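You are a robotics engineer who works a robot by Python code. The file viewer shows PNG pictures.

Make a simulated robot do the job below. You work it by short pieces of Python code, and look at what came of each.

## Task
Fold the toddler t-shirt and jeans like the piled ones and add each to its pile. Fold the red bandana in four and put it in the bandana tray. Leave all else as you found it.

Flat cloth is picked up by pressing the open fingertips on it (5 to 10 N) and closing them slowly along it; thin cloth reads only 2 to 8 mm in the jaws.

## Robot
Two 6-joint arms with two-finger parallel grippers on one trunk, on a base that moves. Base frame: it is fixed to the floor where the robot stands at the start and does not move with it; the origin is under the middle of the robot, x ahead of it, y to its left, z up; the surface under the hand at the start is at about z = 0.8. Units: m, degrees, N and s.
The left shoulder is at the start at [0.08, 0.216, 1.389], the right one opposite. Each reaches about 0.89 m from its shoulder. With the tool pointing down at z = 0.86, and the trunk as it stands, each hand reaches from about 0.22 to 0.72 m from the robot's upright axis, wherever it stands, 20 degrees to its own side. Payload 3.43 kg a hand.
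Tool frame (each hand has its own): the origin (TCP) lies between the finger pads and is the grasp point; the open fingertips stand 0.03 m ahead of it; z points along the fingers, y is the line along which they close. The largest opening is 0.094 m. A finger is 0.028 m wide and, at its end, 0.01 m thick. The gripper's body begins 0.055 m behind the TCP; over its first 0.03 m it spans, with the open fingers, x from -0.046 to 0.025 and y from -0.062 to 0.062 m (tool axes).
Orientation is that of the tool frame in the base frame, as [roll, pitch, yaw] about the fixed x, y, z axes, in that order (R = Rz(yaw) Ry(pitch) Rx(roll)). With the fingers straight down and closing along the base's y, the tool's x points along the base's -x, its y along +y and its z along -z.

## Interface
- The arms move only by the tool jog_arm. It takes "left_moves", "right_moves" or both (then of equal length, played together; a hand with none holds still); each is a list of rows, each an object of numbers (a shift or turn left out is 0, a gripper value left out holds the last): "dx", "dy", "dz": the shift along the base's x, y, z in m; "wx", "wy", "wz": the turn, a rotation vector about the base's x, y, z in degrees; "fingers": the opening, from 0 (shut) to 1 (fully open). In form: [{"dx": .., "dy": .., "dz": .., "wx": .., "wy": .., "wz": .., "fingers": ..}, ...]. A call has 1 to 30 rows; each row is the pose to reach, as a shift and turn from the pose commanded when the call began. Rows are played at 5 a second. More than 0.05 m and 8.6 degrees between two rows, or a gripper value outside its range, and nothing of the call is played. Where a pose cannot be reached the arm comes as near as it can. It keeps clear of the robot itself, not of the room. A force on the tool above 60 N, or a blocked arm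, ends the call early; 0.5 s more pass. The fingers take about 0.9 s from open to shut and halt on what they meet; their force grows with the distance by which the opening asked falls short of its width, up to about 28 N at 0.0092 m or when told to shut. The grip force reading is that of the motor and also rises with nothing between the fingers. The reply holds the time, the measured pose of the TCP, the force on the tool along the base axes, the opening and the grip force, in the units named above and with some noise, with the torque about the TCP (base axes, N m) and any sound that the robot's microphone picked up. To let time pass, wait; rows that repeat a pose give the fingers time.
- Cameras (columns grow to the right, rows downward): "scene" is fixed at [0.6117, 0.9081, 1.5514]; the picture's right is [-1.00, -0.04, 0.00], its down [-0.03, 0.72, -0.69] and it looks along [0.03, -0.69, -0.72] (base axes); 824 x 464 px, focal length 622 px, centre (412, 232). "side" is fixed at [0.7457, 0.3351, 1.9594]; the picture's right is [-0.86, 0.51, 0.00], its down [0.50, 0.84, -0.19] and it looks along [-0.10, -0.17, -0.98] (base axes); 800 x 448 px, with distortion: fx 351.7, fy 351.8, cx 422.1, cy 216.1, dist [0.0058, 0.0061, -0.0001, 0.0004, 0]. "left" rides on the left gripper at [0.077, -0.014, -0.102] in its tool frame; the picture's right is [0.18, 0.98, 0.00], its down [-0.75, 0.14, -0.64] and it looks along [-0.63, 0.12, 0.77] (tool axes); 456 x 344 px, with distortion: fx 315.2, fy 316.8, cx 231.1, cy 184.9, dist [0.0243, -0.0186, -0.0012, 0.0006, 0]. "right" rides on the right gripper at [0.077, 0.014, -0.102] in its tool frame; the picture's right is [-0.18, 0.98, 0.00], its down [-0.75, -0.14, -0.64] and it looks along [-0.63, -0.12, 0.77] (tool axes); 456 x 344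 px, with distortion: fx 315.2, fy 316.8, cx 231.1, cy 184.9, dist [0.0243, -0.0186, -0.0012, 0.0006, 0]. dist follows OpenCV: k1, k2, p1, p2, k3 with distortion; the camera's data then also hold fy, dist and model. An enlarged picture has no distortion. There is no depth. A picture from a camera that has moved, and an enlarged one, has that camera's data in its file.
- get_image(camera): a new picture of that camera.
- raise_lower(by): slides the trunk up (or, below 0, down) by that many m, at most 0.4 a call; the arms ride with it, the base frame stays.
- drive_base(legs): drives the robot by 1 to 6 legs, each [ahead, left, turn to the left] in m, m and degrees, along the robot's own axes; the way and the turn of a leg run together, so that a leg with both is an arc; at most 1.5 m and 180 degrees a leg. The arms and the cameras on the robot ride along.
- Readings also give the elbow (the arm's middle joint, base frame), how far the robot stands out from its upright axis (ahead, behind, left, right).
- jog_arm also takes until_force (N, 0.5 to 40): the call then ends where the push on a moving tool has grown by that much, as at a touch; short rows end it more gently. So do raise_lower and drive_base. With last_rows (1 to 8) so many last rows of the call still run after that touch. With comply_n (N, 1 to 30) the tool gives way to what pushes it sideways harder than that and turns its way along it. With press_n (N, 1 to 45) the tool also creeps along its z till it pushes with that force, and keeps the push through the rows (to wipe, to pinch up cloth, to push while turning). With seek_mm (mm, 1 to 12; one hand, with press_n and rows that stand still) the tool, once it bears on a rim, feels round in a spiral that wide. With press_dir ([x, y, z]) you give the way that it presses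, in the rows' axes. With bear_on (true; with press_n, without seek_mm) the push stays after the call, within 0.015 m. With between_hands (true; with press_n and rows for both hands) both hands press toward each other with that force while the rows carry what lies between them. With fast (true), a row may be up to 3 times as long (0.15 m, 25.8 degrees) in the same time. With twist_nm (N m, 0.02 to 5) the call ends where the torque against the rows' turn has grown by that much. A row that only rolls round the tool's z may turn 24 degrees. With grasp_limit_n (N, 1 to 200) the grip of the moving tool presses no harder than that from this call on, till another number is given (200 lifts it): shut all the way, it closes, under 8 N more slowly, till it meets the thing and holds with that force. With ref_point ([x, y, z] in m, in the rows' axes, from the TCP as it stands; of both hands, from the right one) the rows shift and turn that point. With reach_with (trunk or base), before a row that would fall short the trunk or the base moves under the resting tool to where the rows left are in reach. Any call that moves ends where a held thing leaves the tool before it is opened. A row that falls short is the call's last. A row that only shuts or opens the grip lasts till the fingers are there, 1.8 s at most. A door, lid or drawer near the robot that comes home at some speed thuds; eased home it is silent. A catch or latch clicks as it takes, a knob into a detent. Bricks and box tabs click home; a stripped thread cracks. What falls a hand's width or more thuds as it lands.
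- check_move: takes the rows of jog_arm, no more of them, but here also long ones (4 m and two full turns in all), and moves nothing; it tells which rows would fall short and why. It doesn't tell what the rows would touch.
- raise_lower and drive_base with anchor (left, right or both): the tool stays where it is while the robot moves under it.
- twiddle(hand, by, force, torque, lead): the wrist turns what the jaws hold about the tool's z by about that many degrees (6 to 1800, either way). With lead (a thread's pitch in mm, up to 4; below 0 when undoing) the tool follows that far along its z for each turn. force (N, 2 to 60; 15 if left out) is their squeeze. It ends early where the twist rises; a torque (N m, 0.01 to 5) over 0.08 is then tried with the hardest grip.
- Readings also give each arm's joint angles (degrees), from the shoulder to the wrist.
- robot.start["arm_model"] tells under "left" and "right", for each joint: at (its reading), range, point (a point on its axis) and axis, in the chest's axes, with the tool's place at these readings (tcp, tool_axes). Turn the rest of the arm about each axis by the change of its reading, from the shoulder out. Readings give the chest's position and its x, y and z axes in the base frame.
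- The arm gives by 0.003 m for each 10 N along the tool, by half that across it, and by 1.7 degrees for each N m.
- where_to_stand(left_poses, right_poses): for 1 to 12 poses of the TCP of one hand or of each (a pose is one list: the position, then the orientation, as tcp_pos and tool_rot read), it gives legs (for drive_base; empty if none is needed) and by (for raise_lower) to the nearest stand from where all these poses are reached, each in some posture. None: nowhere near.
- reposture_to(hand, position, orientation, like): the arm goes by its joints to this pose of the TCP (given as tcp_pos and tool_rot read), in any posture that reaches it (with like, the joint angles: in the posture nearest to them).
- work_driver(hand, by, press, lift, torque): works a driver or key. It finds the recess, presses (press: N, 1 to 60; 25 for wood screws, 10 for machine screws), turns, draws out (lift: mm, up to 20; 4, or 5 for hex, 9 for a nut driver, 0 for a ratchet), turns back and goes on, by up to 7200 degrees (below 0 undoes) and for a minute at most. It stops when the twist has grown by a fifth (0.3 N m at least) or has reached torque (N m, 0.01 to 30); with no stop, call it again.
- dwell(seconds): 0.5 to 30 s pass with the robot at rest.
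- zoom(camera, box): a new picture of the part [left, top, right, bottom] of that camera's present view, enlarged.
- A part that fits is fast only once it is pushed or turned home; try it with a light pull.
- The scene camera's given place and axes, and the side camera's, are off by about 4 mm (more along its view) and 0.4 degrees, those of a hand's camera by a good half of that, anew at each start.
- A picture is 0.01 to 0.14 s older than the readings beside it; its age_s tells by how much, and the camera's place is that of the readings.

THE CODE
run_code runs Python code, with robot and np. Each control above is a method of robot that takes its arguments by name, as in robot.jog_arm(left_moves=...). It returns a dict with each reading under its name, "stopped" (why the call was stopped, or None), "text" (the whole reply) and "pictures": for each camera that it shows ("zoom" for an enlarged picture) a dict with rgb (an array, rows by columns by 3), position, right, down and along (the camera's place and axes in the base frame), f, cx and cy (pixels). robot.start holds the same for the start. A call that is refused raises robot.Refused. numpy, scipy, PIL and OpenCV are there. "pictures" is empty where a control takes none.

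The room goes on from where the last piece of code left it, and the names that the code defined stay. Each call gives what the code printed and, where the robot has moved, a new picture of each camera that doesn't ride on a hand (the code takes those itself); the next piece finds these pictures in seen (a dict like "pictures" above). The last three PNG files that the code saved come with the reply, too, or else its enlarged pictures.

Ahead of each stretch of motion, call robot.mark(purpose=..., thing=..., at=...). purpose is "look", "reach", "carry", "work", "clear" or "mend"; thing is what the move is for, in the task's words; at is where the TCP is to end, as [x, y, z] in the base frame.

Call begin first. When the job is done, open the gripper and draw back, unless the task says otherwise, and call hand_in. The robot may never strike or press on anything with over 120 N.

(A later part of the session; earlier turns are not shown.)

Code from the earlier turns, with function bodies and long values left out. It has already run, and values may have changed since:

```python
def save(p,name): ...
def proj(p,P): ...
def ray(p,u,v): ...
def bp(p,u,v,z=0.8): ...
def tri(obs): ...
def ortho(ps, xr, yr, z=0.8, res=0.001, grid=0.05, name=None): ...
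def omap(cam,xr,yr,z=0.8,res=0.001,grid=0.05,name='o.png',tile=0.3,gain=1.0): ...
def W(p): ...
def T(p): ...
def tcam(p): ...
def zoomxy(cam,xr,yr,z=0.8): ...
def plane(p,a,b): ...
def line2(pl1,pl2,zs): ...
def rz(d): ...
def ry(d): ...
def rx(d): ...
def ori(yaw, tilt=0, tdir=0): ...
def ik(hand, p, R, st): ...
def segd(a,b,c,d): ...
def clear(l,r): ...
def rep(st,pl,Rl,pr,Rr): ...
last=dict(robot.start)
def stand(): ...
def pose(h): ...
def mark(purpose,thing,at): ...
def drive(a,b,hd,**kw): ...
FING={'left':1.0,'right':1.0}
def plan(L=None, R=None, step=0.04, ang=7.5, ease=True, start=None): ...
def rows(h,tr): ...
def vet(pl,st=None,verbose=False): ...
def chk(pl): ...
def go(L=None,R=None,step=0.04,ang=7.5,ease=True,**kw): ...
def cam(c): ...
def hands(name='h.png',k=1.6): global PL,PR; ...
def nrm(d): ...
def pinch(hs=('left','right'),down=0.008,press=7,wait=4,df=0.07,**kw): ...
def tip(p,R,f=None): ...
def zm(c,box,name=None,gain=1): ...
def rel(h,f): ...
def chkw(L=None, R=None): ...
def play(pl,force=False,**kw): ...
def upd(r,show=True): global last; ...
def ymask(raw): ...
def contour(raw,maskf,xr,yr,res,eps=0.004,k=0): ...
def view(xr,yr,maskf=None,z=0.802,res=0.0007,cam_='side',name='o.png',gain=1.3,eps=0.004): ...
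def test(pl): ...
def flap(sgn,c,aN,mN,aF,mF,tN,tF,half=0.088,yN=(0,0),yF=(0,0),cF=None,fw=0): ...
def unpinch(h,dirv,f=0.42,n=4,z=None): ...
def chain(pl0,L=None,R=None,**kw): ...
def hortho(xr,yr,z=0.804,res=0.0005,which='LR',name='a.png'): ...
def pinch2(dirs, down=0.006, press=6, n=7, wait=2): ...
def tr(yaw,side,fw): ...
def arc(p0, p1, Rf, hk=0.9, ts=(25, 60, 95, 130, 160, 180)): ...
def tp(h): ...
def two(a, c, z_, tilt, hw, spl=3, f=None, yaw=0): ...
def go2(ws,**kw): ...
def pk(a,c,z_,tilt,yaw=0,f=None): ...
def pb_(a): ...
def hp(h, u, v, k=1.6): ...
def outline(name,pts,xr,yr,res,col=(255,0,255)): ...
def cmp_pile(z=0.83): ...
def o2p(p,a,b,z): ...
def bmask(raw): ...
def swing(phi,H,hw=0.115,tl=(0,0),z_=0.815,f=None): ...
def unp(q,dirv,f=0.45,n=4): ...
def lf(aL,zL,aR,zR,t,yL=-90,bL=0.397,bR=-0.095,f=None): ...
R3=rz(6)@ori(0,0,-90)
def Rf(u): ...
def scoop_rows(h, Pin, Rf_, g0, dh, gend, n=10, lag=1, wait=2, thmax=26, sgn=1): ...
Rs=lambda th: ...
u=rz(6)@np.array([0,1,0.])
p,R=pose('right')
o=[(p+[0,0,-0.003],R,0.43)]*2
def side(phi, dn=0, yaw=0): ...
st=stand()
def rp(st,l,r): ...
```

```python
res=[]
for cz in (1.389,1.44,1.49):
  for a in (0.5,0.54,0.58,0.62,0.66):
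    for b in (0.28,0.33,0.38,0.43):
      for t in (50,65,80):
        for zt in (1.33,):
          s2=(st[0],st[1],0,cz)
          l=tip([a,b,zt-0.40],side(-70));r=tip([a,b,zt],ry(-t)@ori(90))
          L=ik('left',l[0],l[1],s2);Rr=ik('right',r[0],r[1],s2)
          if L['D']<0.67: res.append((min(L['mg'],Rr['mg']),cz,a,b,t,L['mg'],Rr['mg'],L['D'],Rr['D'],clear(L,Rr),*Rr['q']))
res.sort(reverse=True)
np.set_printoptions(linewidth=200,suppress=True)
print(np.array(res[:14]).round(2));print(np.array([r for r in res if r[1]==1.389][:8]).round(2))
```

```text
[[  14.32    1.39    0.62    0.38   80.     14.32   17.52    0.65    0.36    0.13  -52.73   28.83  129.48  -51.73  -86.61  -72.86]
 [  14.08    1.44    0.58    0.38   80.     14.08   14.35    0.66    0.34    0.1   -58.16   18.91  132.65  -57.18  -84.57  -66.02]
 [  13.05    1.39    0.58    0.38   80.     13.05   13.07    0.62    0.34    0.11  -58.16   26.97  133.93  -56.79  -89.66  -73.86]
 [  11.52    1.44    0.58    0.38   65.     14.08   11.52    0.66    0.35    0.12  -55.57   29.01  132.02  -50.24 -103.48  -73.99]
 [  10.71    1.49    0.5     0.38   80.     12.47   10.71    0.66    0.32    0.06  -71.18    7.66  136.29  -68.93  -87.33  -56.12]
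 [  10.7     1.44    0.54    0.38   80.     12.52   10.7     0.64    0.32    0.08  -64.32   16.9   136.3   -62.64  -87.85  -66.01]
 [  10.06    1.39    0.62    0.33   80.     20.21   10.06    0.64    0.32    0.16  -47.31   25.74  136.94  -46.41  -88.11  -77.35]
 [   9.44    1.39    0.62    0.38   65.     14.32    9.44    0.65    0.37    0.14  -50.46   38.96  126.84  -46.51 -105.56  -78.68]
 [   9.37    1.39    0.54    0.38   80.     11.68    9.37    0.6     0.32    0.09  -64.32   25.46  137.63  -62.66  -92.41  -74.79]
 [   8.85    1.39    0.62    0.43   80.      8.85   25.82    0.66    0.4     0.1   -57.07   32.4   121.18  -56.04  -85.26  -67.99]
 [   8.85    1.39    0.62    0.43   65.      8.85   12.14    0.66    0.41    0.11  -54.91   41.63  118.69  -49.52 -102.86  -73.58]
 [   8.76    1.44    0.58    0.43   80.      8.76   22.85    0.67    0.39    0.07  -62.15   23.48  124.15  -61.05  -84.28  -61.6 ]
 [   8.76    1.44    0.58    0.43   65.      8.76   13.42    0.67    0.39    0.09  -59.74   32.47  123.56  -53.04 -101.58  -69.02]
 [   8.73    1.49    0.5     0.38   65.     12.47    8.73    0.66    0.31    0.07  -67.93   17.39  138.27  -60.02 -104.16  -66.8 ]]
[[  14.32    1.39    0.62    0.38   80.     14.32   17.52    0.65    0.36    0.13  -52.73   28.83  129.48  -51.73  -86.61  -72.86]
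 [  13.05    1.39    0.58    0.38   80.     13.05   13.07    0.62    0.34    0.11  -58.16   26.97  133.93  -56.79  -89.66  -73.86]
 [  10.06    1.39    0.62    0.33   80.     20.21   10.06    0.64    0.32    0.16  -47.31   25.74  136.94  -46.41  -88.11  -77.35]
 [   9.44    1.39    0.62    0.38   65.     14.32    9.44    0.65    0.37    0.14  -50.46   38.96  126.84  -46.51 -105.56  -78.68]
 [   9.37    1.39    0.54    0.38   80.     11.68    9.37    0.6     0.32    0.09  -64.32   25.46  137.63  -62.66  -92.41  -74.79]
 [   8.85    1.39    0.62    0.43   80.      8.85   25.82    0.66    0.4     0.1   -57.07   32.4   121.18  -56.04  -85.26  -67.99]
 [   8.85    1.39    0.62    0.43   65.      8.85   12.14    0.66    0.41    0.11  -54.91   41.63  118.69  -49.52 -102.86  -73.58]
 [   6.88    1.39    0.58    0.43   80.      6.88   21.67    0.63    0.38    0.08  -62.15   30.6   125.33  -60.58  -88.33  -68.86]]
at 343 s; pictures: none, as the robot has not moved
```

```python
Rs=lambda th: rz(-3.5)@ori(0,th,90)
mark('reach','jeans (closed hem fold)',[0.489,0.04,0.836])
go(R=[tip([0.505,0.22,0.89],ry(-6)@rz(1)@ori(0,10,90),0.58),tip([0.489,0.047,0.86],Rs(12),0.56)],step=0.045)
hands()
hortho([(0.44,0.60)],[(-0.03,0.14)],z=0.812,res=0.00025,which='R')
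raw=view((0.36,0.68),(-0.02,0.58),None,z=0.81,res=0.0006,cam_='side')
```

```text
rows 9 Dmax [0.428 0.469] margin [16.  4.] at [0 8] clr 0.218 at 0 elbow z 1.02
t 345.6 stop: None | stand [ 0.092  0.31  -0.4    1.389]
   l [0.5687 0.7724 1.0157] F [-1.2 -0.3  0.4] gap 0.0482 gf 0.0
   r [0.4888 0.0406 0.8888] F [2.3 0.8 1. ] gap 0.0545 gf 0.0
at 346 s; pictures: scene, side, h.png, a.png, o.png
```

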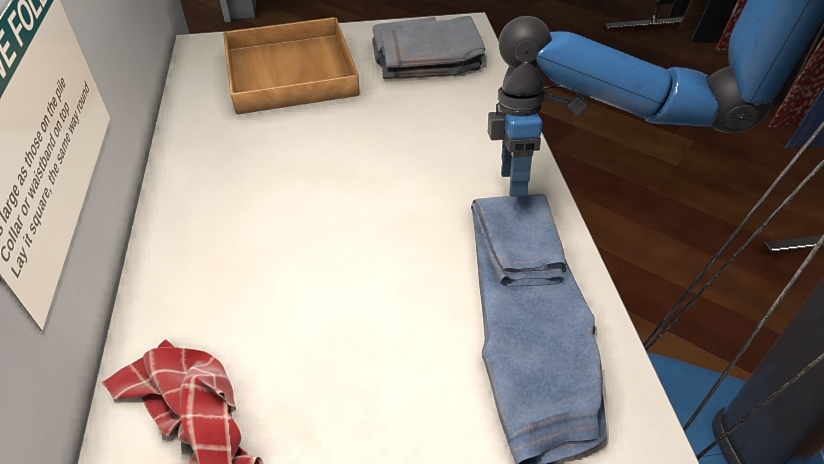

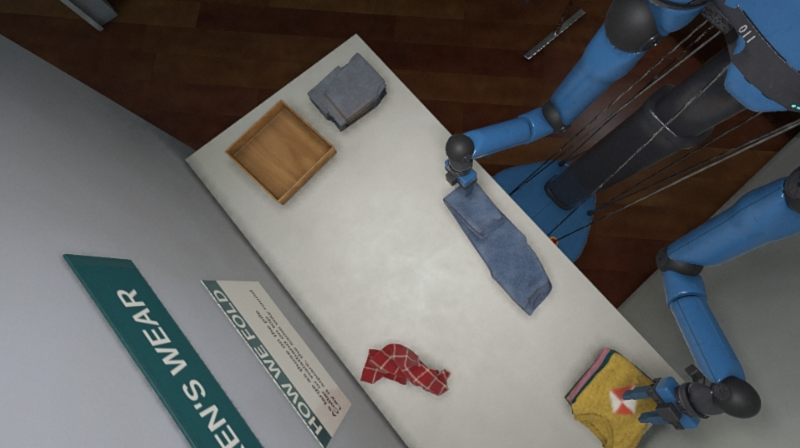

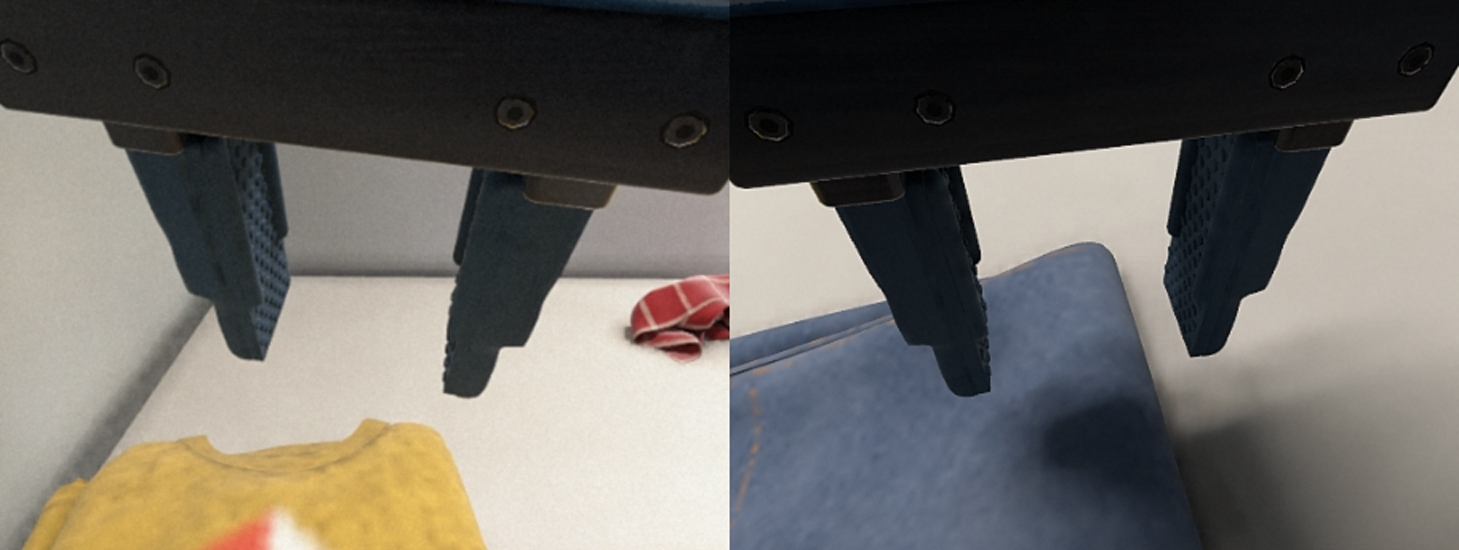

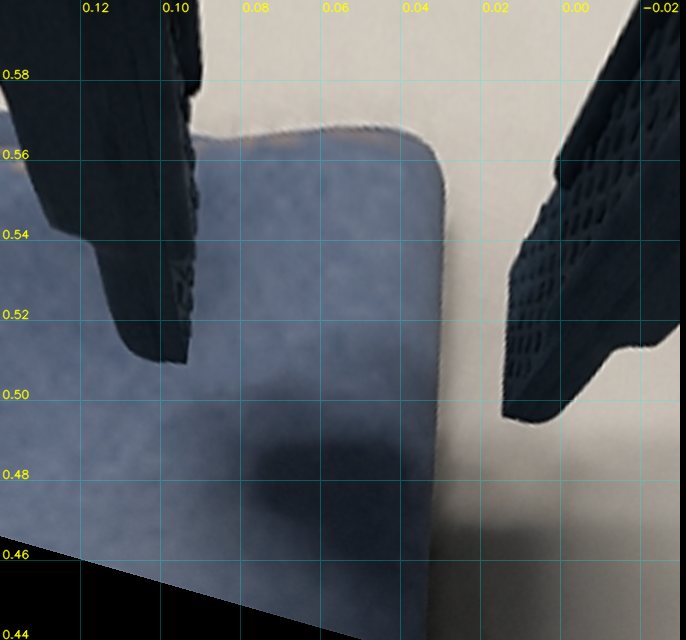

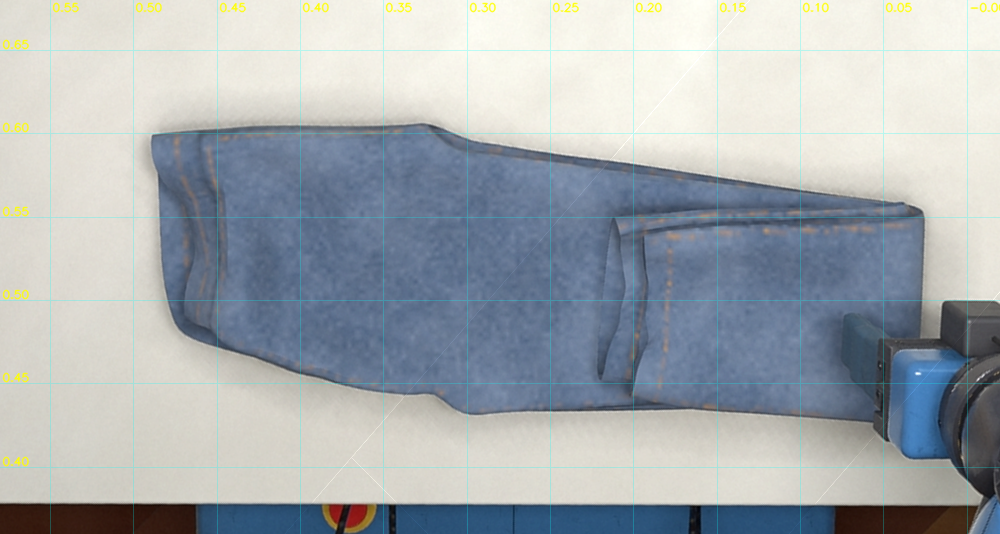

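```python
sr=scoop_rows('right',[0.493,0.0765,0.8125],Rs,0.055,0.0128,0.02,n=9,sgn=-1,thmax=27)
print([(round(np.degrees(np.arccos(-R[2,2])),1),(p+0.03*R[:,2]).round(4).tolist()) for p,R,f in sr])
go(R=[(sr[0][0]+[0,0,0.007],sr[0][1],sr[0][2])],step=0.025)
mv=rows('right',sr);print(robot.check_move(right_moves=mv)['text'])
r=upd(robot.jog_arm(right_moves=mv,press_n=8));FING['right']=0.0
hands();print(tp('right'))
zm('scene',(440,150,600,240),'z2.png',gain=1.2)
```

```text
[(np.float64(12.1), [0.4914, 0.0497, 0.8067]), (np.float64(12.1), [0.4914, 0.0497, 0.8067]), (np.float64(12.1), [0.4914, 0.0497, 0.8067]), (np.float64(12.1), [0.4914, 0.0497, 0.8067]), (np.float64(13.5), [0.4915, 0.0528, 0.8068]), (np.float64(15.2), [0.4917, 0.0559, 0.8069]), (np.float64(17.5), [0.4919, 0.059, 0.807]), (np.float64(20.5), [0.4921, 0.0622, 0.8072]), (np.float64(24.9), [0.4923, 0.0654, 0.8074]), (np.float64(27.0), [0.4925, 0.0676, 0.8075]), (np.float64(27.0), [0.4925, 0.0676, 0.8075]), (np.float64(27.0), [0.4925, 0.0676, 0.8075]), (np.float64(27.0), [0.4925, 0.0676, 0.8075])]
rows 3 Dmax [0.428 0.479] margin [16.  6.] at [0 0] clr 0.315 at 0 elbow z 1.02
t 346.5 stop: None | stand [ 0.092  0.31  -0.4    1.389]
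   l [0.5686 0.7724 1.0157] F [-1.2 -0.3  0.4] gap 0.0482 gf 0.0
   r [0.4911 0.0444 0.8432] F [1.8 1.4 1.1] gap 0.0543 gf 0.2
every row is in reach
t 349.8 stop: None | stand [ 0.091  0.31  -0.4    1.389]
   l [0.5681 0.7725 1.0159] F [-0.8 -1.6  0.7] gap 0.0482 gf 0.0
   r [0.4921 0.053  0.835 ] F [-0.9 -2.7  6.7] gap 0.0137 gf 27.7
[0.49287452 0.06674947 0.8083657 ]
at 350 s; pictures: scene, side, h.png, z2.png
```

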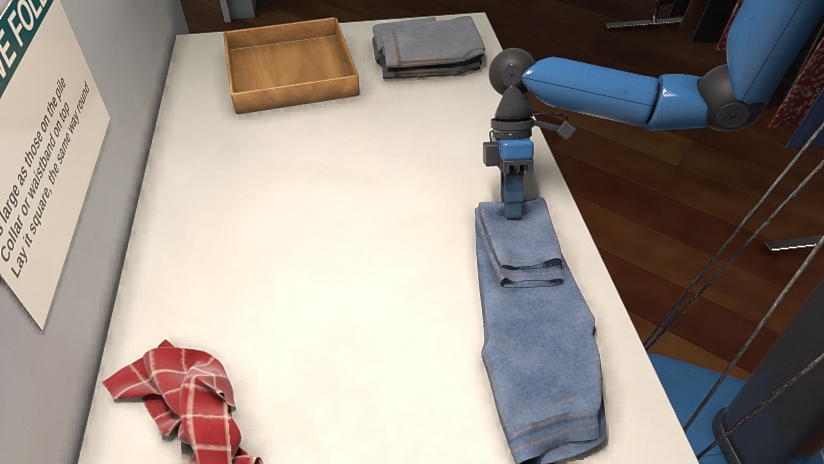

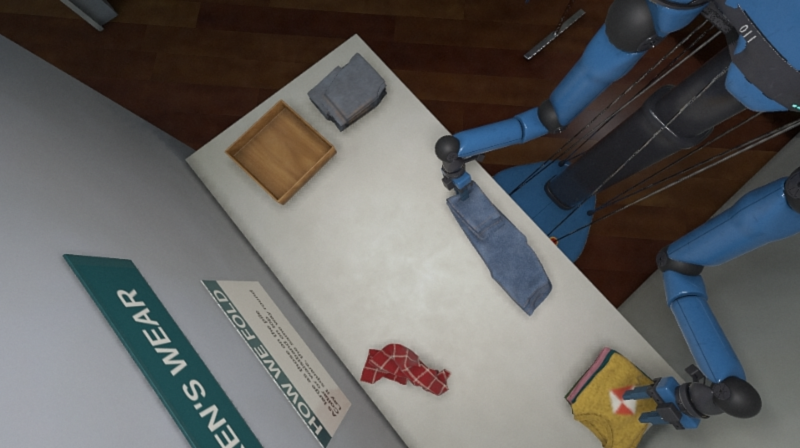

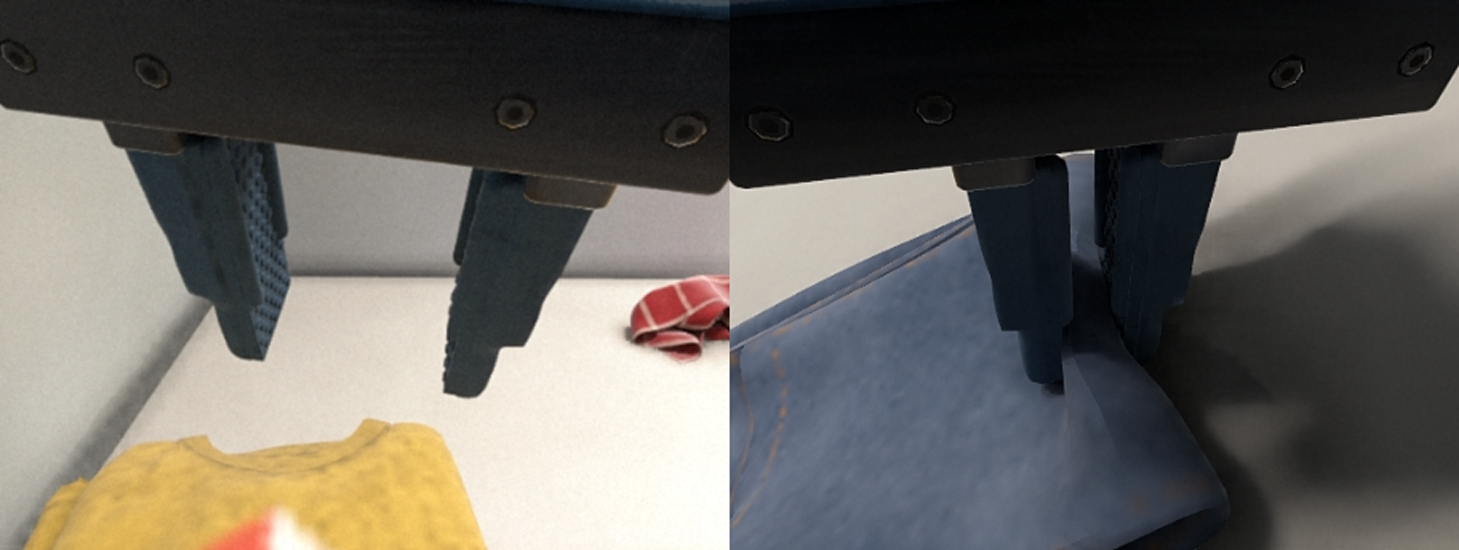

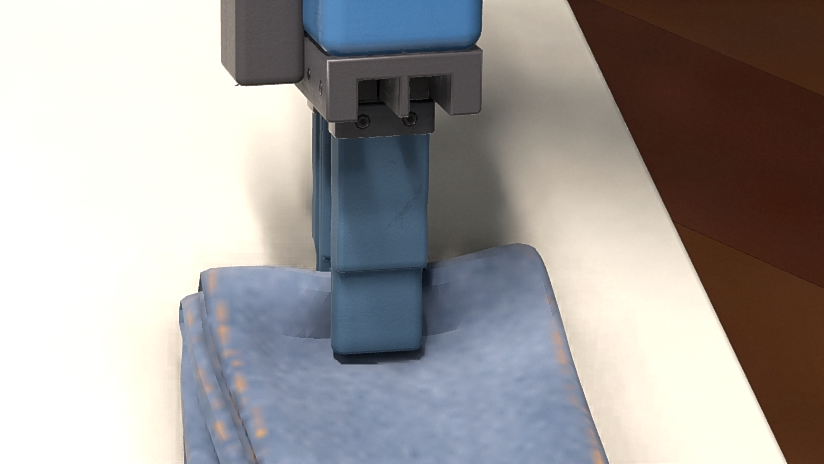

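```python
def hg(psi,t,fw=0): return ry(-fw)@rz(psi)@ori(0,t,90)
w=[tip([0.497,0.085,0.865],hg(0,22,4)),
   tip([0.54,0.16,0.98],hg(30,0,14)),
   tip([0.59,0.26,1.10],hg(65,-38,8)),
   tip([0.61,0.335,1.22],hg(85,-65)),
   tip([0.60,0.36,1.33],hg(90,-78))]
pl=plan(R=w,step=0.04,ang=7.5);vet(pl,verbose=True);ok,c=test(pl);print(c)
```

```text
0 [ 41.  10. 115.  20. -99. -43.] [  21.   -3.  102.   26. -105.  -14.] [ 0.428  0.487 15.858  9.556  0.315  1.025]
1 [ 41.  10. 115.  20. -99. -43.] [  17.   -4.  110.   24. -108.  -11.] [ 0.428  0.45  15.858  6.593  0.315  1.025]
2 [ 41.  10. 115.  20. -99. -43.] [  12.   -4.  116.   20. -111.  -11.] [ 0.428  0.424 15.858  4.487  0.315  1.025]
3 [ 41.  10. 115.  20. -99. -43.] [   7.   -3.  121.   15. -112.  -12.] [ 0.428  0.403 15.858  2.742  0.315  1.025]
4 [ 41.  10. 115.  20. -99. -43.] [   1.   -2.  124.   11. -114.  -13.] [ 0.428  0.389 15.858  1.231  0.315  1.026]
5 [ 41.  10. 115.  20. -99. -43.] [  -4.    0.  126.    5. -115.  -15.] [ 0.428  0.379 15.858 -0.128  0.315  1.027]
6 [ 41.  10. 115.  20. -99. -43.] [ -10.    2.  127.   -0. -116.  -18.] [ 0.428  0.371 15.858 -1.382  0.315  1.028]
7 [ 41.  10. 115.  20. -99. -43.] [ -15.    4.  128.   -7. -117.  -22.] [ 0.428  0.365 15.858 -2.164  0.315  1.03 ]
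8 [ 41.  10. 115.  20. -99. -43.] [ -20.    5.  129.  -13. -117.  -25.] [ 0.428  0.361 15.858 -1.993  0.314  1.032]
9 [ 41.  10. 115.  20. -99. -43.] [ -25.    7.  129.  -19. -116.  -30.] [ 0.428  0.361 15.858 -1.167  0.301  1.034]
10 [ 41.  10. 115.  20. -99. -43.] [ -29.    8.  129.  -25. -115.  -34.] [ 0.428  0.362 15.858  0.178  0.281  1.036]
11 [ 41.  10. 115.  20. -99. -43.] [ -34.   10.  129.  -31. -113.  -38.] [ 0.428  0.364 15.858  1.885  0.26   1.038]
12 [ 41.  10. 115.  20. -99. -43.] [ -37.   11.  128.  -37. -111.  -43.] [ 0.428  0.367 15.858  3.804  0.24   1.038]
13 [ 41.  10. 115.  20. -99. -43.] [ -41.   13.  127.  -42. -109.  -49.] [ 0.428  0.37  15.858  5.814  0.22   1.038]
14 [ 41.  10. 115.  20. -99. -43.] [ -44.   14.  128.  -44. -106.  -53.] [ 0.428  0.366 15.858  9.444  0.204  1.038]
15 [ 41.  10. 115.  20. -99. -43.] [ -46.   16.  129.  -46. -102.  -57.] [ 0.428  0.363 15.858 12.939  0.19   1.038]
16 [ 41.  10. 115.  20. -99. -43.] [-48.  18. 130. -47. -99. -62.] [ 0.428  0.359 15.858 16.375  0.179  1.038]
17 [ 41.  10. 115.  20. -99. -43.] [-49.  20. 131. -48. -96. -67.] [ 0.428  0.352 15.858 15.986  0.172  1.038]
18 [ 41.  10. 115.  20. -99. -43.] [-51.  23. 132. -49. -94. -70.] [ 0.428  0.346 15.858 14.811  0.163  1.038]
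19 [ 41.  10. 115.  20. -99. -43.] [-53.  26. 134. -51. -92. -74.] [ 0.428  0.338 15.858 13.288  0.155  1.038]
20 [ 41.  10. 115.  20. -99. -43.] [-53.  28. 135. -51. -91. -76.] [ 0.428  0.333 15.858 12.416  0.151  1.038]
rows 21 Dmax [0.428 0.487] margin [16. -2.] at [0 7] clr 0.151 at 20 elbow z 1.02
right hand would fall short: row 8, 9 (row 8: joint 5 at its end (1 is at the shoulder); short by 0.019 m and 5.0 degrees; another posture of the arm reaches the last pose; with reach_with the robot looks for a place from which the rows are in reach)
at 350 s; pictures: scene, side
```

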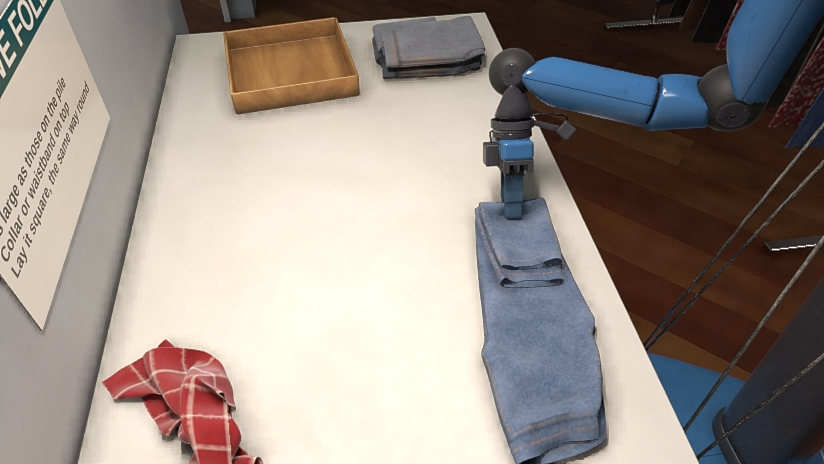

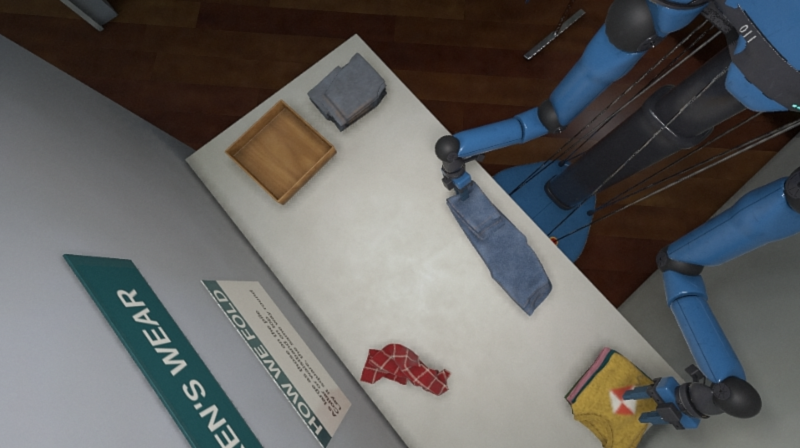

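```python
w=[tip([0.50,0.085,0.865],hg(0,22,7)),
   tip([0.555,0.16,0.98],hg(30,0,22)),
   tip([0.60,0.26,1.10],hg(65,-38,12)),
   tip([0.61,0.335,1.22],hg(85,-65,2)),
   tip([0.60,0.36,1.33],hg(90,-78))]
pl=plan(R=w,step=0.036,ang=7.0);vet(pl);ok,c=test(pl);print(c)
if ok:
    mark('carry','jeans (hang them from the hem fold)',w[-1][0])
    play(pl)
    hands();print(tp('right'))
```

```text
rows 23 Dmax [0.428 0.488] margin [16.  7.] at [0 9] clr 0.151 at 22 elbow z 1.02
every row is in reach
rows 23 Dmax [0.428 0.488] margin [16.  7.] at [0 9] clr 0.151 at 22 elbow z 1.02
t 354.7 stop: None | stand [ 0.092  0.311 -0.4    1.389]
   l [0.5688 0.7726 1.0155] F [-0.3 -1.9  0.7] gap 0.0482 gf 0.1
   r [0.5701 0.3615 1.3337] F [ 4.2 -3.  -3.9] gap 0.0092 gf 25.2
[0.59948766 0.36164001 1.32756512]
at 355 s; pictures: scene, side, h.png
```

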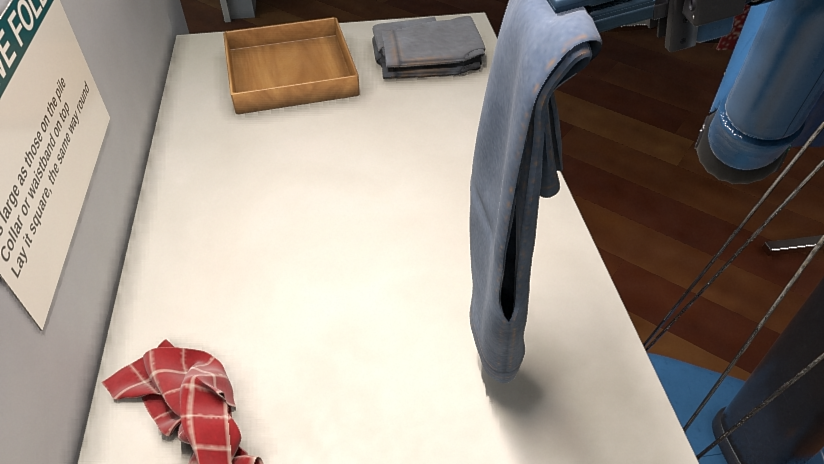

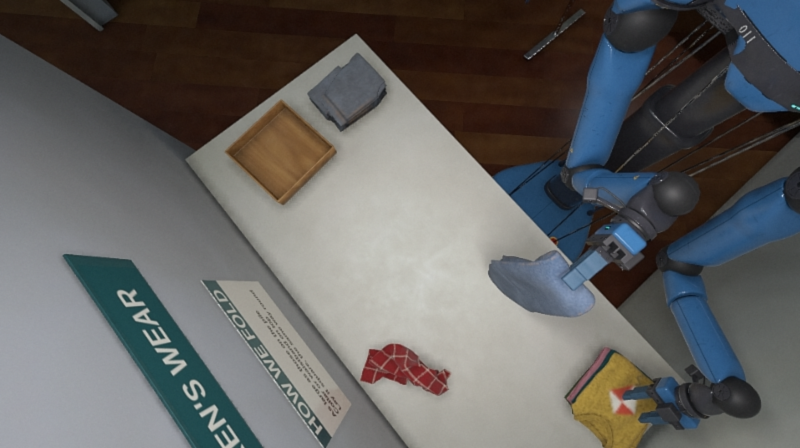

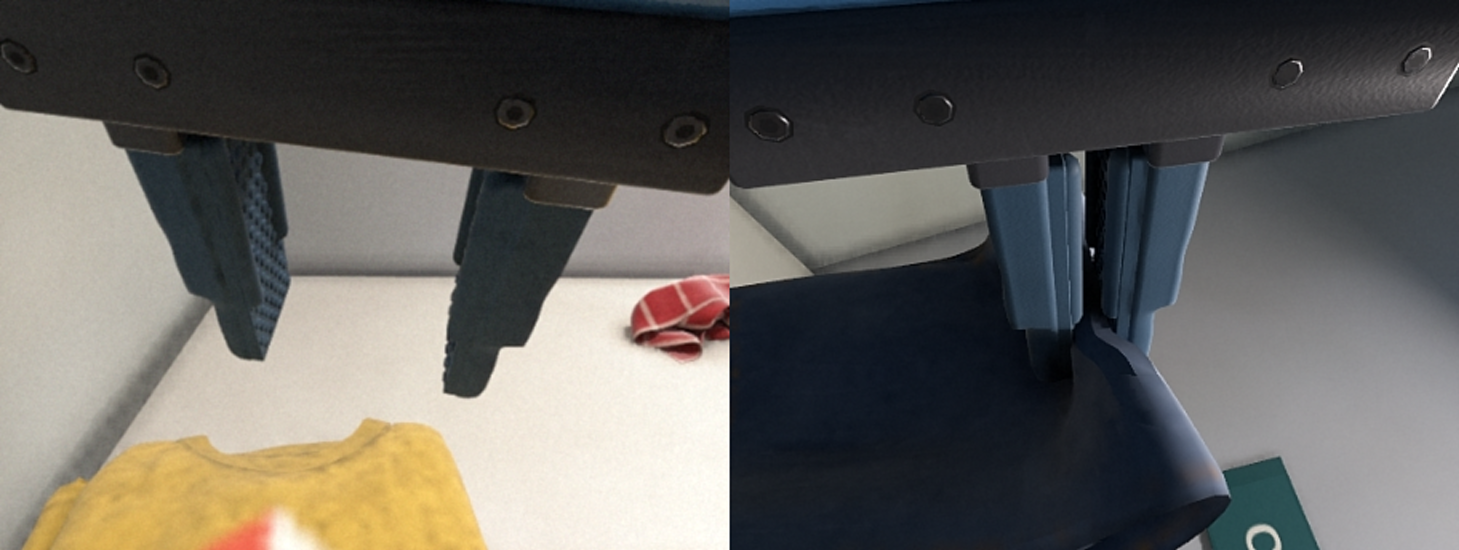

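```python
Z1=zm('scene',(400,280,620,404),'z1.png',gain=1.3)
Z2=zm('side',(470,235,620,319),'z2.png',gain=1.5)
Z3=zm('scene',(330,0,730,225),'z3.png',gain=1.4)
```

```text
at 360 s; pictures: z1.png, z2.png, z3.png
```

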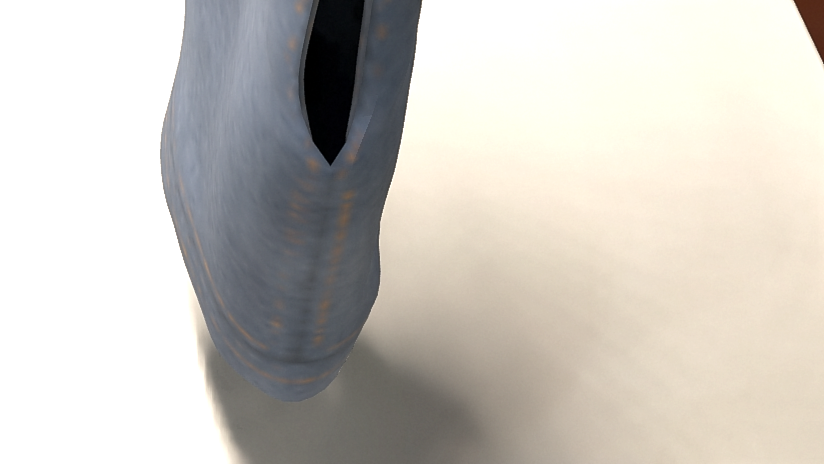

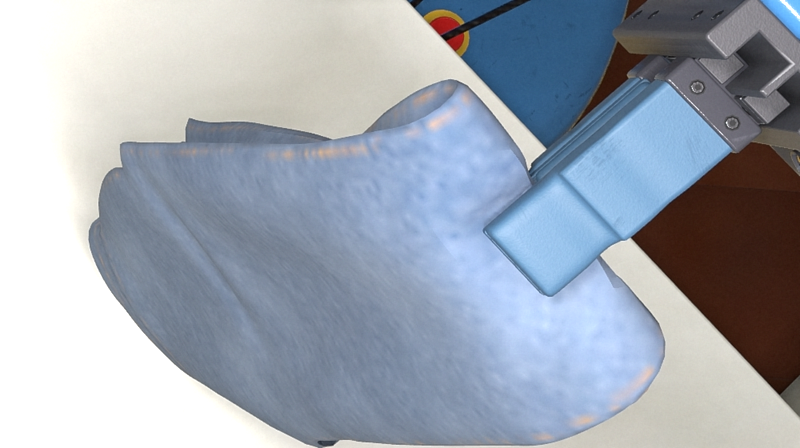

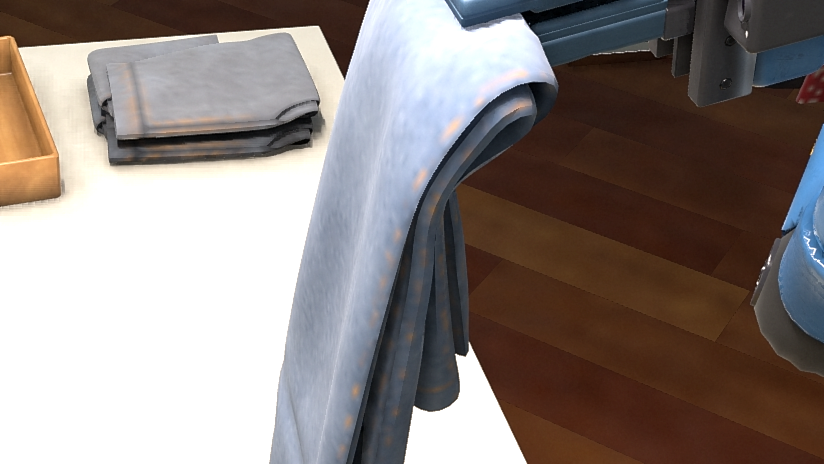

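```python
for z in (0.88,0.90,0.92): print('waist corner',z,bp(Z1,297,400,z).round(3),'outer',bp(Z2,90,230,z).round(3),bp(Z2,100,190,z).round(3))
print('crotch',tri([(Z1,330,165),(Z2,325,445)]))
for z in (1.06,1.09): print('hip',bp(Z2,122,145,z).round(3))
Lw=[tip([0.60,0.64,0.98],ry(-20)@ori(-25,40,-90),0.7),tip([0.605,0.47,0.935],side(-60,6,8),0.9)]
pl=plan(L=Lw,step=0.04,ang=7.5);vet(pl,verbose=True);ok,c=test(pl);print(c)
```

```text
waist corner 0.88 [0.631 0.417 0.88 ] outer [0.631 0.307 0.88 ] [0.612 0.294 0.88 ]
waist corner 0.9 [0.635 0.428 0.9  ] outer [0.634 0.305 0.9  ] [0.615 0.293 0.9  ]
waist corner 0.92 [0.639 0.439 0.92 ] outer [0.637 0.303 0.92 ] [0.619 0.291 0.92 ]
crotch (array([0.63936756, 0.4369236 , 1.03898286]), [np.float64(0.000595794527594561), np.float64(0.0005957945275945046)])
hip [0.62  0.269 1.06 ]
hip [0.626 0.267 1.09 ]
0 [  41.   11.  114.   23. -101.  -44.] [-54.  27. 135. -51. -91. -76.] [ 0.433  0.333 13.764 12.279  0.15   1.039]
1 [  41.   12.  112.   28. -105.  -44.] [-54.  27. 135. -51. -91. -76.] [ 0.445  0.333  9.925 12.279  0.15   1.043]
2 [  41.   14.  109.   33. -108.  -45.] [-54.  27. 135. -51. -91. -76.] [ 0.459  0.333  6.652 12.279  0.149  1.046]
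3 [  40.   15.  105.   38. -111.  -45.] [-54.  27. 135. -51. -91. -76.] [ 0.473  0.333  3.882 12.279  0.149  1.049]
4 [  39.   16.  102.   42. -113.  -46.] [-54.  27. 135. -51. -91. -76.] [ 0.488  0.333  1.543 12.279  0.149  1.051]
5 [  37.   17.   98.   47. -115.  -46.] [-54.  27. 135. -51. -91. -76.] [ 0.504  0.333 -0.44  12.279  0.149  1.054]
6 [  36.   17.   95.   52. -115.  -47.] [-54.  27. 135. -51. -91. -76.] [ 0.516  0.333 -0.241 12.279  0.148  1.054]
7 [  35.   16.   92.   58. -113.  -49.] [-54.  27. 135. -51. -91. -76.] [ 0.528  0.333  1.806 12.279  0.148  1.051]
8 [  34.   15.   88.   64. -111.  -52.] [-54.  27. 135. -51. -91. -76.] [ 0.542  0.333  4.045 12.279  0.148  1.048]
9 [  32.   14.   83.   69. -109.  -56.] [-54.  27. 135. -51. -91. -76.] [ 0.559  0.333  6.282 12.279  0.147  1.047]
10 [  29.   14.   77.   74. -107.  -61.] [-54.  27. 135. -51. -91. -76.] [ 0.578  0.333  8.322 12.279  0.146  1.046]
11 [  26.   14.   70.   79. -105.  -68.] [-54.  27. 135. -51. -91. -76.] [ 0.6    0.333  9.961 12.279  0.145  1.047]
12 [  24.   15.   66.   81. -104.  -71.] [-54.  27. 135. -51. -91. -76.] [ 0.612  0.333 10.557 12.279  0.144  1.048]
rows 13 Dmax [0.612 0.333] margin [-0. 12.] at [5 0] clr 0.144 at 12 elbow z 1.04
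every row is in reach
at 364 s; pictures: scene, side
```

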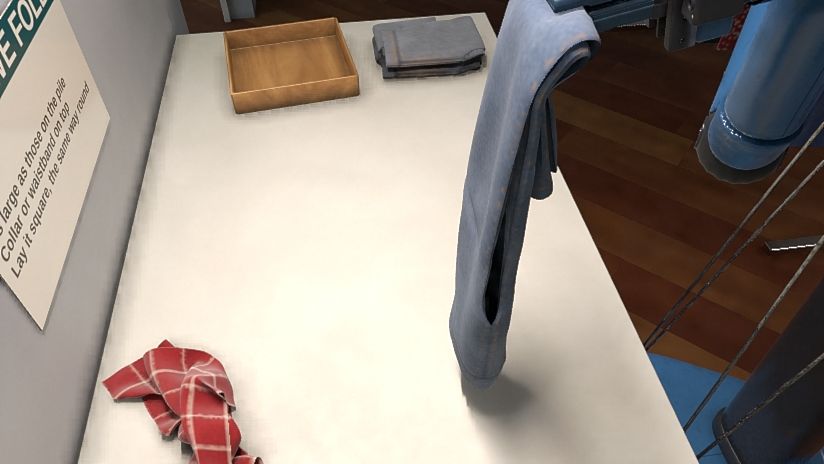

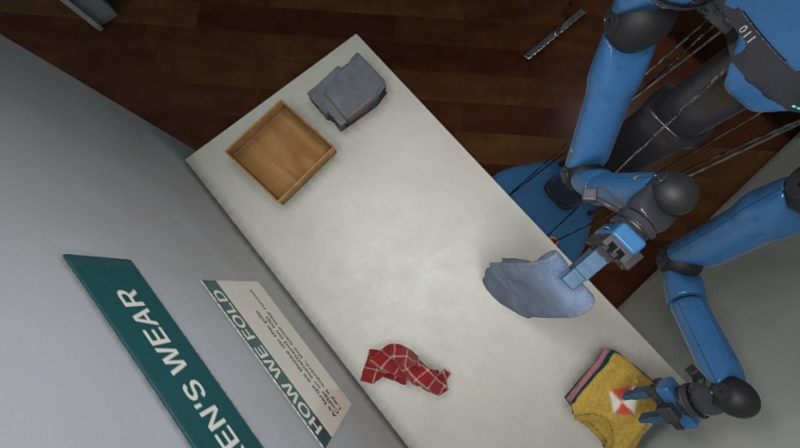

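```python
def boxclr(k,lo,hi):
    m=9
    for a,b,r in k['caps']:
        P=np.linspace(a,b,15);d=np.linalg.norm(np.maximum(np.maximum(np.array(lo)-P,P-np.array(hi)),0),axis=1).min()-r
        m=min(m,d)
    return m
SH=([0.46,0.68,0.7],[0.72,0.93,0.895]);TB=([0.374,-0.665,0.7],[1.13,0.95,0.80]);TR=([0.715,-0.61,0.7],[1.01,-0.31,0.872]);JP=([0.428,-0.58,0.7],[0.668,-0.385,0.84])
def vetb(pl,boxes,st=None):
    st=st or stand()
    for h in pl:
        print(h,[(n,round(min(boxclr(ik(h,p,R,st),*B) for p,R,f in pl[h]),3)) for n,B in boxes.items()])
Lw=[tip([0.61,0.64,0.99],ry(-24)@ori(-25,38,-90),0.7),tip([0.625,0.475,0.95],side(-62,9,6),0.96)]
Rw=[tip([0.597,0.361,1.338],hg(90,-78)),tip([0.595,0.36,1.348],hg(90,-79))]
pl=plan(Lw,Rw,step=0.04,ang=7.5);vet(pl);vetb(pl,dict(shirt=SH,table=TB));print(test(pl))
for i in range(10):
    r=robot.get_image(camera='scene');im=r['pictures']['scene']['rgb'].astype(int)
    row=im[365,420:560];m=np.where(row[:,2]-row[:,0]>12)[0]
    print(round(r.get('time_s',0),2),m.min()+420,m.max()+420)
```

```text
rows 13 Dmax [0.614 0.333] margin [ 2. 12.] at [ 5 12] clr 0.140 at 12 elbow z 1.04
left [('shirt', np.float64(0.021)), ('table', np.float64(0.073))]
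right [('shirt', np.float64(0.428)), ('table', np.float64(0.239))]
(True, 'every row is in reach')
Traceback (most recent call last):
  File "code118", line 18, in <module>
    print(round(r.get('time_s',0),2),m.min()+420,m.max()+420)
                                     ~~~~~^^
ValueError: zero-size array to reduction operation minimum which has no identity
at 365 s; pictures: scene, side
```

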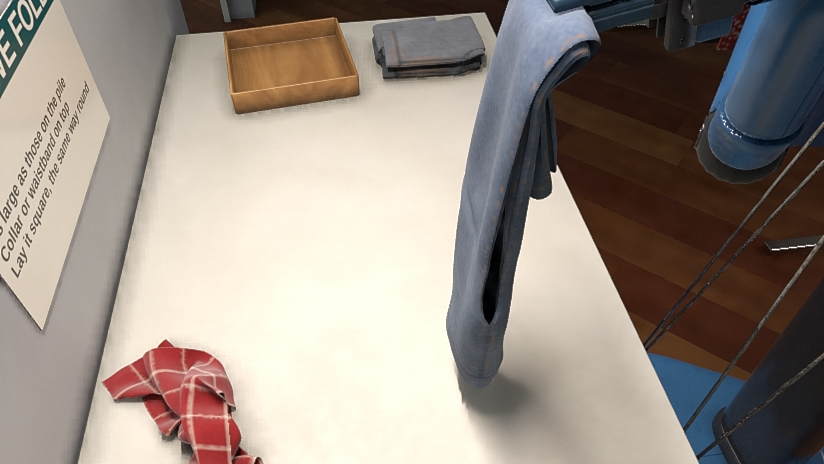

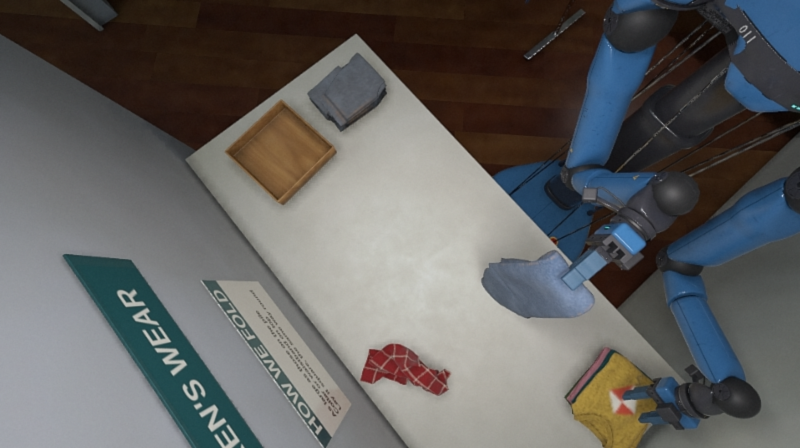

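```python
Lw=[tip([0.615,0.64,0.99],ry(-24)@ori(-25,38,-90),0.7),tip([0.632,0.475,0.95],side(-62,11,6),0.98)]
pl=plan(Lw,Rw,step=0.04,ang=7.5);vetb(pl,dict(shirt=SH,table=TB))
mark('reach','jeans waistband',[0.635,0.40,0.945])
play(pl)
hands()
Z1=zm('scene',(380,280,640,426),'z1.png',gain=1.2)
```

```text
left [('shirt', np.float64(0.023)), ('table', np.float64(0.078))]
right [('shirt', np.float64(0.428)), ('table', np.float64(0.239))]
rows 12 Dmax [0.613 0.333] margin [ 2. 12.] at [ 5 11] clr 0.140 at 11 elbow z 1.04
t 367.9 stop: None | stand [ 0.092  0.31  -0.4    1.389]
   l [0.6288 0.5044 0.9559] F [1.  0.4 0.6] gap 0.0902 gf 0.1
   r [0.5655 0.3594 1.354 ] F [ 5.8 -3.1 -3.2] gap 0.0092 gf 25.1
at 369 s; pictures: scene, side, h.png, z1.png
```

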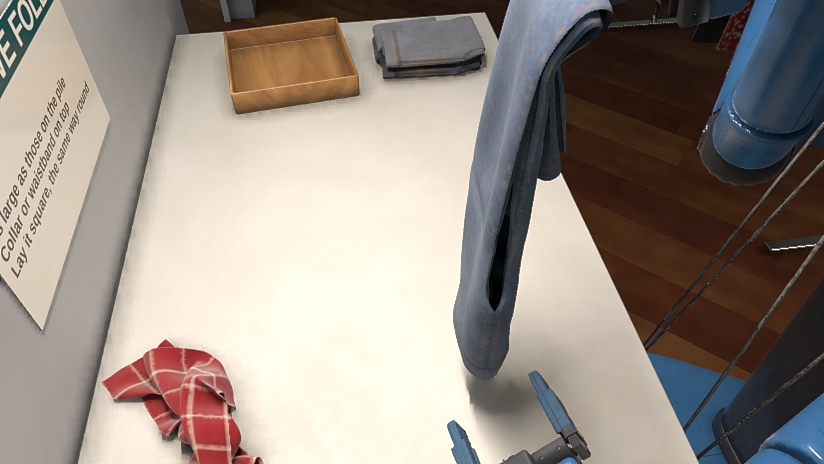

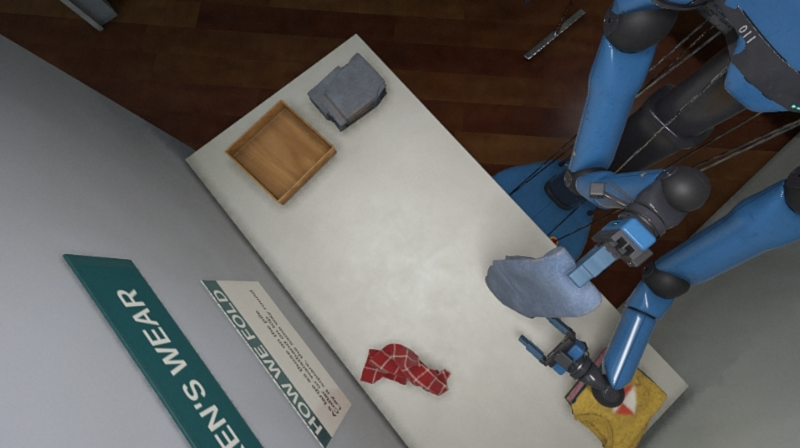

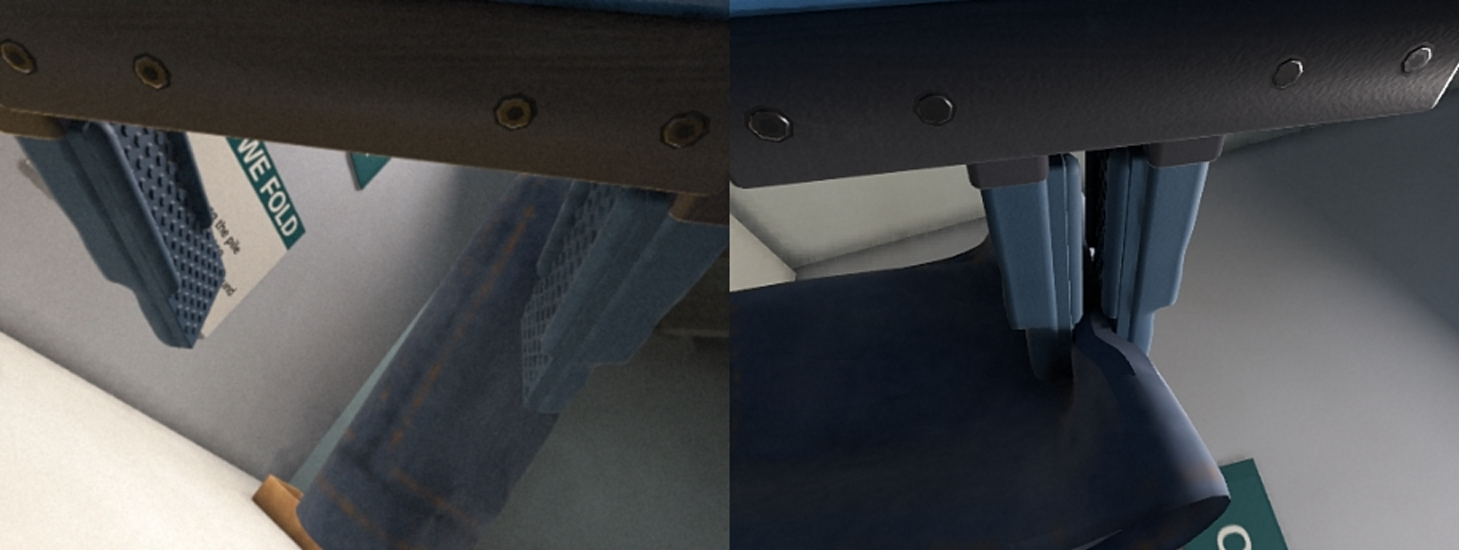

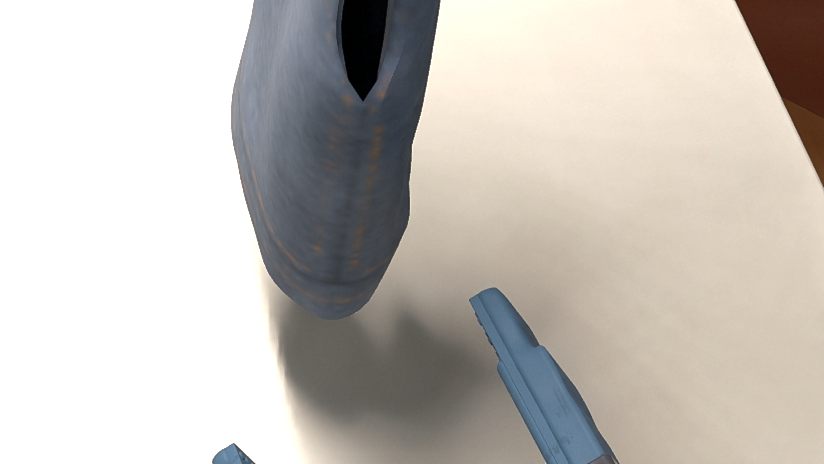

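```python
print(tri([(Z1,335,303),hp('L',308,478)]),tri([(Z1,333,319),hp('L',298,505)]),tri([(Z1,342,281),hp('L',335,440)]))
xs=[]
for i in range(12):
    r=robot.get_image(camera='scene');im=r['pictures']['scene']['rgb'].astype(int)
    row=im[358,430:530];m=np.where((row[:,2]-row[:,0]>3)&(row.sum(1)<480))[0]
    xs.append((m.min()+430,m.max()+430) if len(m) else None)
print(xs)
for u in (455,465,485,505,515): print(u,bp(cam('scene'),u,358,0.955).round(3))
```

```text
(array([0.63260455, 0.42562555, 0.91401952]), [np.float64(0.005988778922964876), np.float64(0.005988778922964991)]) (array([0.63123469, 0.42596199, 0.90493411]), [np.float64(0.004286065932866662), np.float64(0.0042860659328665856)]) (array([0.63216907, 0.42626075, 0.92964578]), [np.float64(0.00661117533132317), np.float64(0.0066111753313233)])
[(np.int64(464), np.int64(502)), (np.int64(464), np.int64(502)), (np.int64(464), np.int64(502)), (np.int64(465), np.int64(502)), (np.int64(465), np.int64(503)), (np.int64(464), np.int64(503)), (np.int64(464), np.int64(502)), (np.int64(465), np.int64(502)), (np.int64(464), np.int64(502)), (np.int64(464), np.int64(502)), (np.int64(465), np.int64(502)), (np.int64(464), np.int64(502))]
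455 [0.665 0.419 0.955]
465 [0.654 0.421 0.955]
485 [0.632 0.424 0.955]
505 [0.61  0.427 0.955]
515 [0.599 0.429 0.955]
at 369 s; pictures: none, as the robot has not moved
```

```python
Lw=[tip([0.633,0.42,0.947],side(-68,9,2),0.98),tip([0.633,0.366,0.942],side(-72,3,0),0.9)]
pl=plan(L=Lw,step=0.025,ang=6);vetb(pl,dict(shirt=SH,table=TB))
play(pl)
hands()
Z1=zm('scene',(380,280,640,426),'z1.png',gain=1.2)
zm('left',(100,0,400,226),'z2.png',gain=1.8)
```

```text
left [('shirt', np.float64(0.043)), ('table', np.float64(0.044))]
rows 6 Dmax [0.637 0.329] margin [11. 12.] at [0 0] clr 0.127 at 5 elbow z 1.06
t 370.4 stop: None | stand [ 0.092  0.311 -0.4    1.389]
   l [0.633  0.3961 0.9436] F [ 1.   1.7 -0.4] gap 0.0841 gf 0.1
   r [0.5656 0.3591 1.3541] F [ 5.8 -2.5 -2.5] gap 0.0092 gf 25.3
at 371 s; pictures: scene, side, h.png, z1.png, z2.png
```

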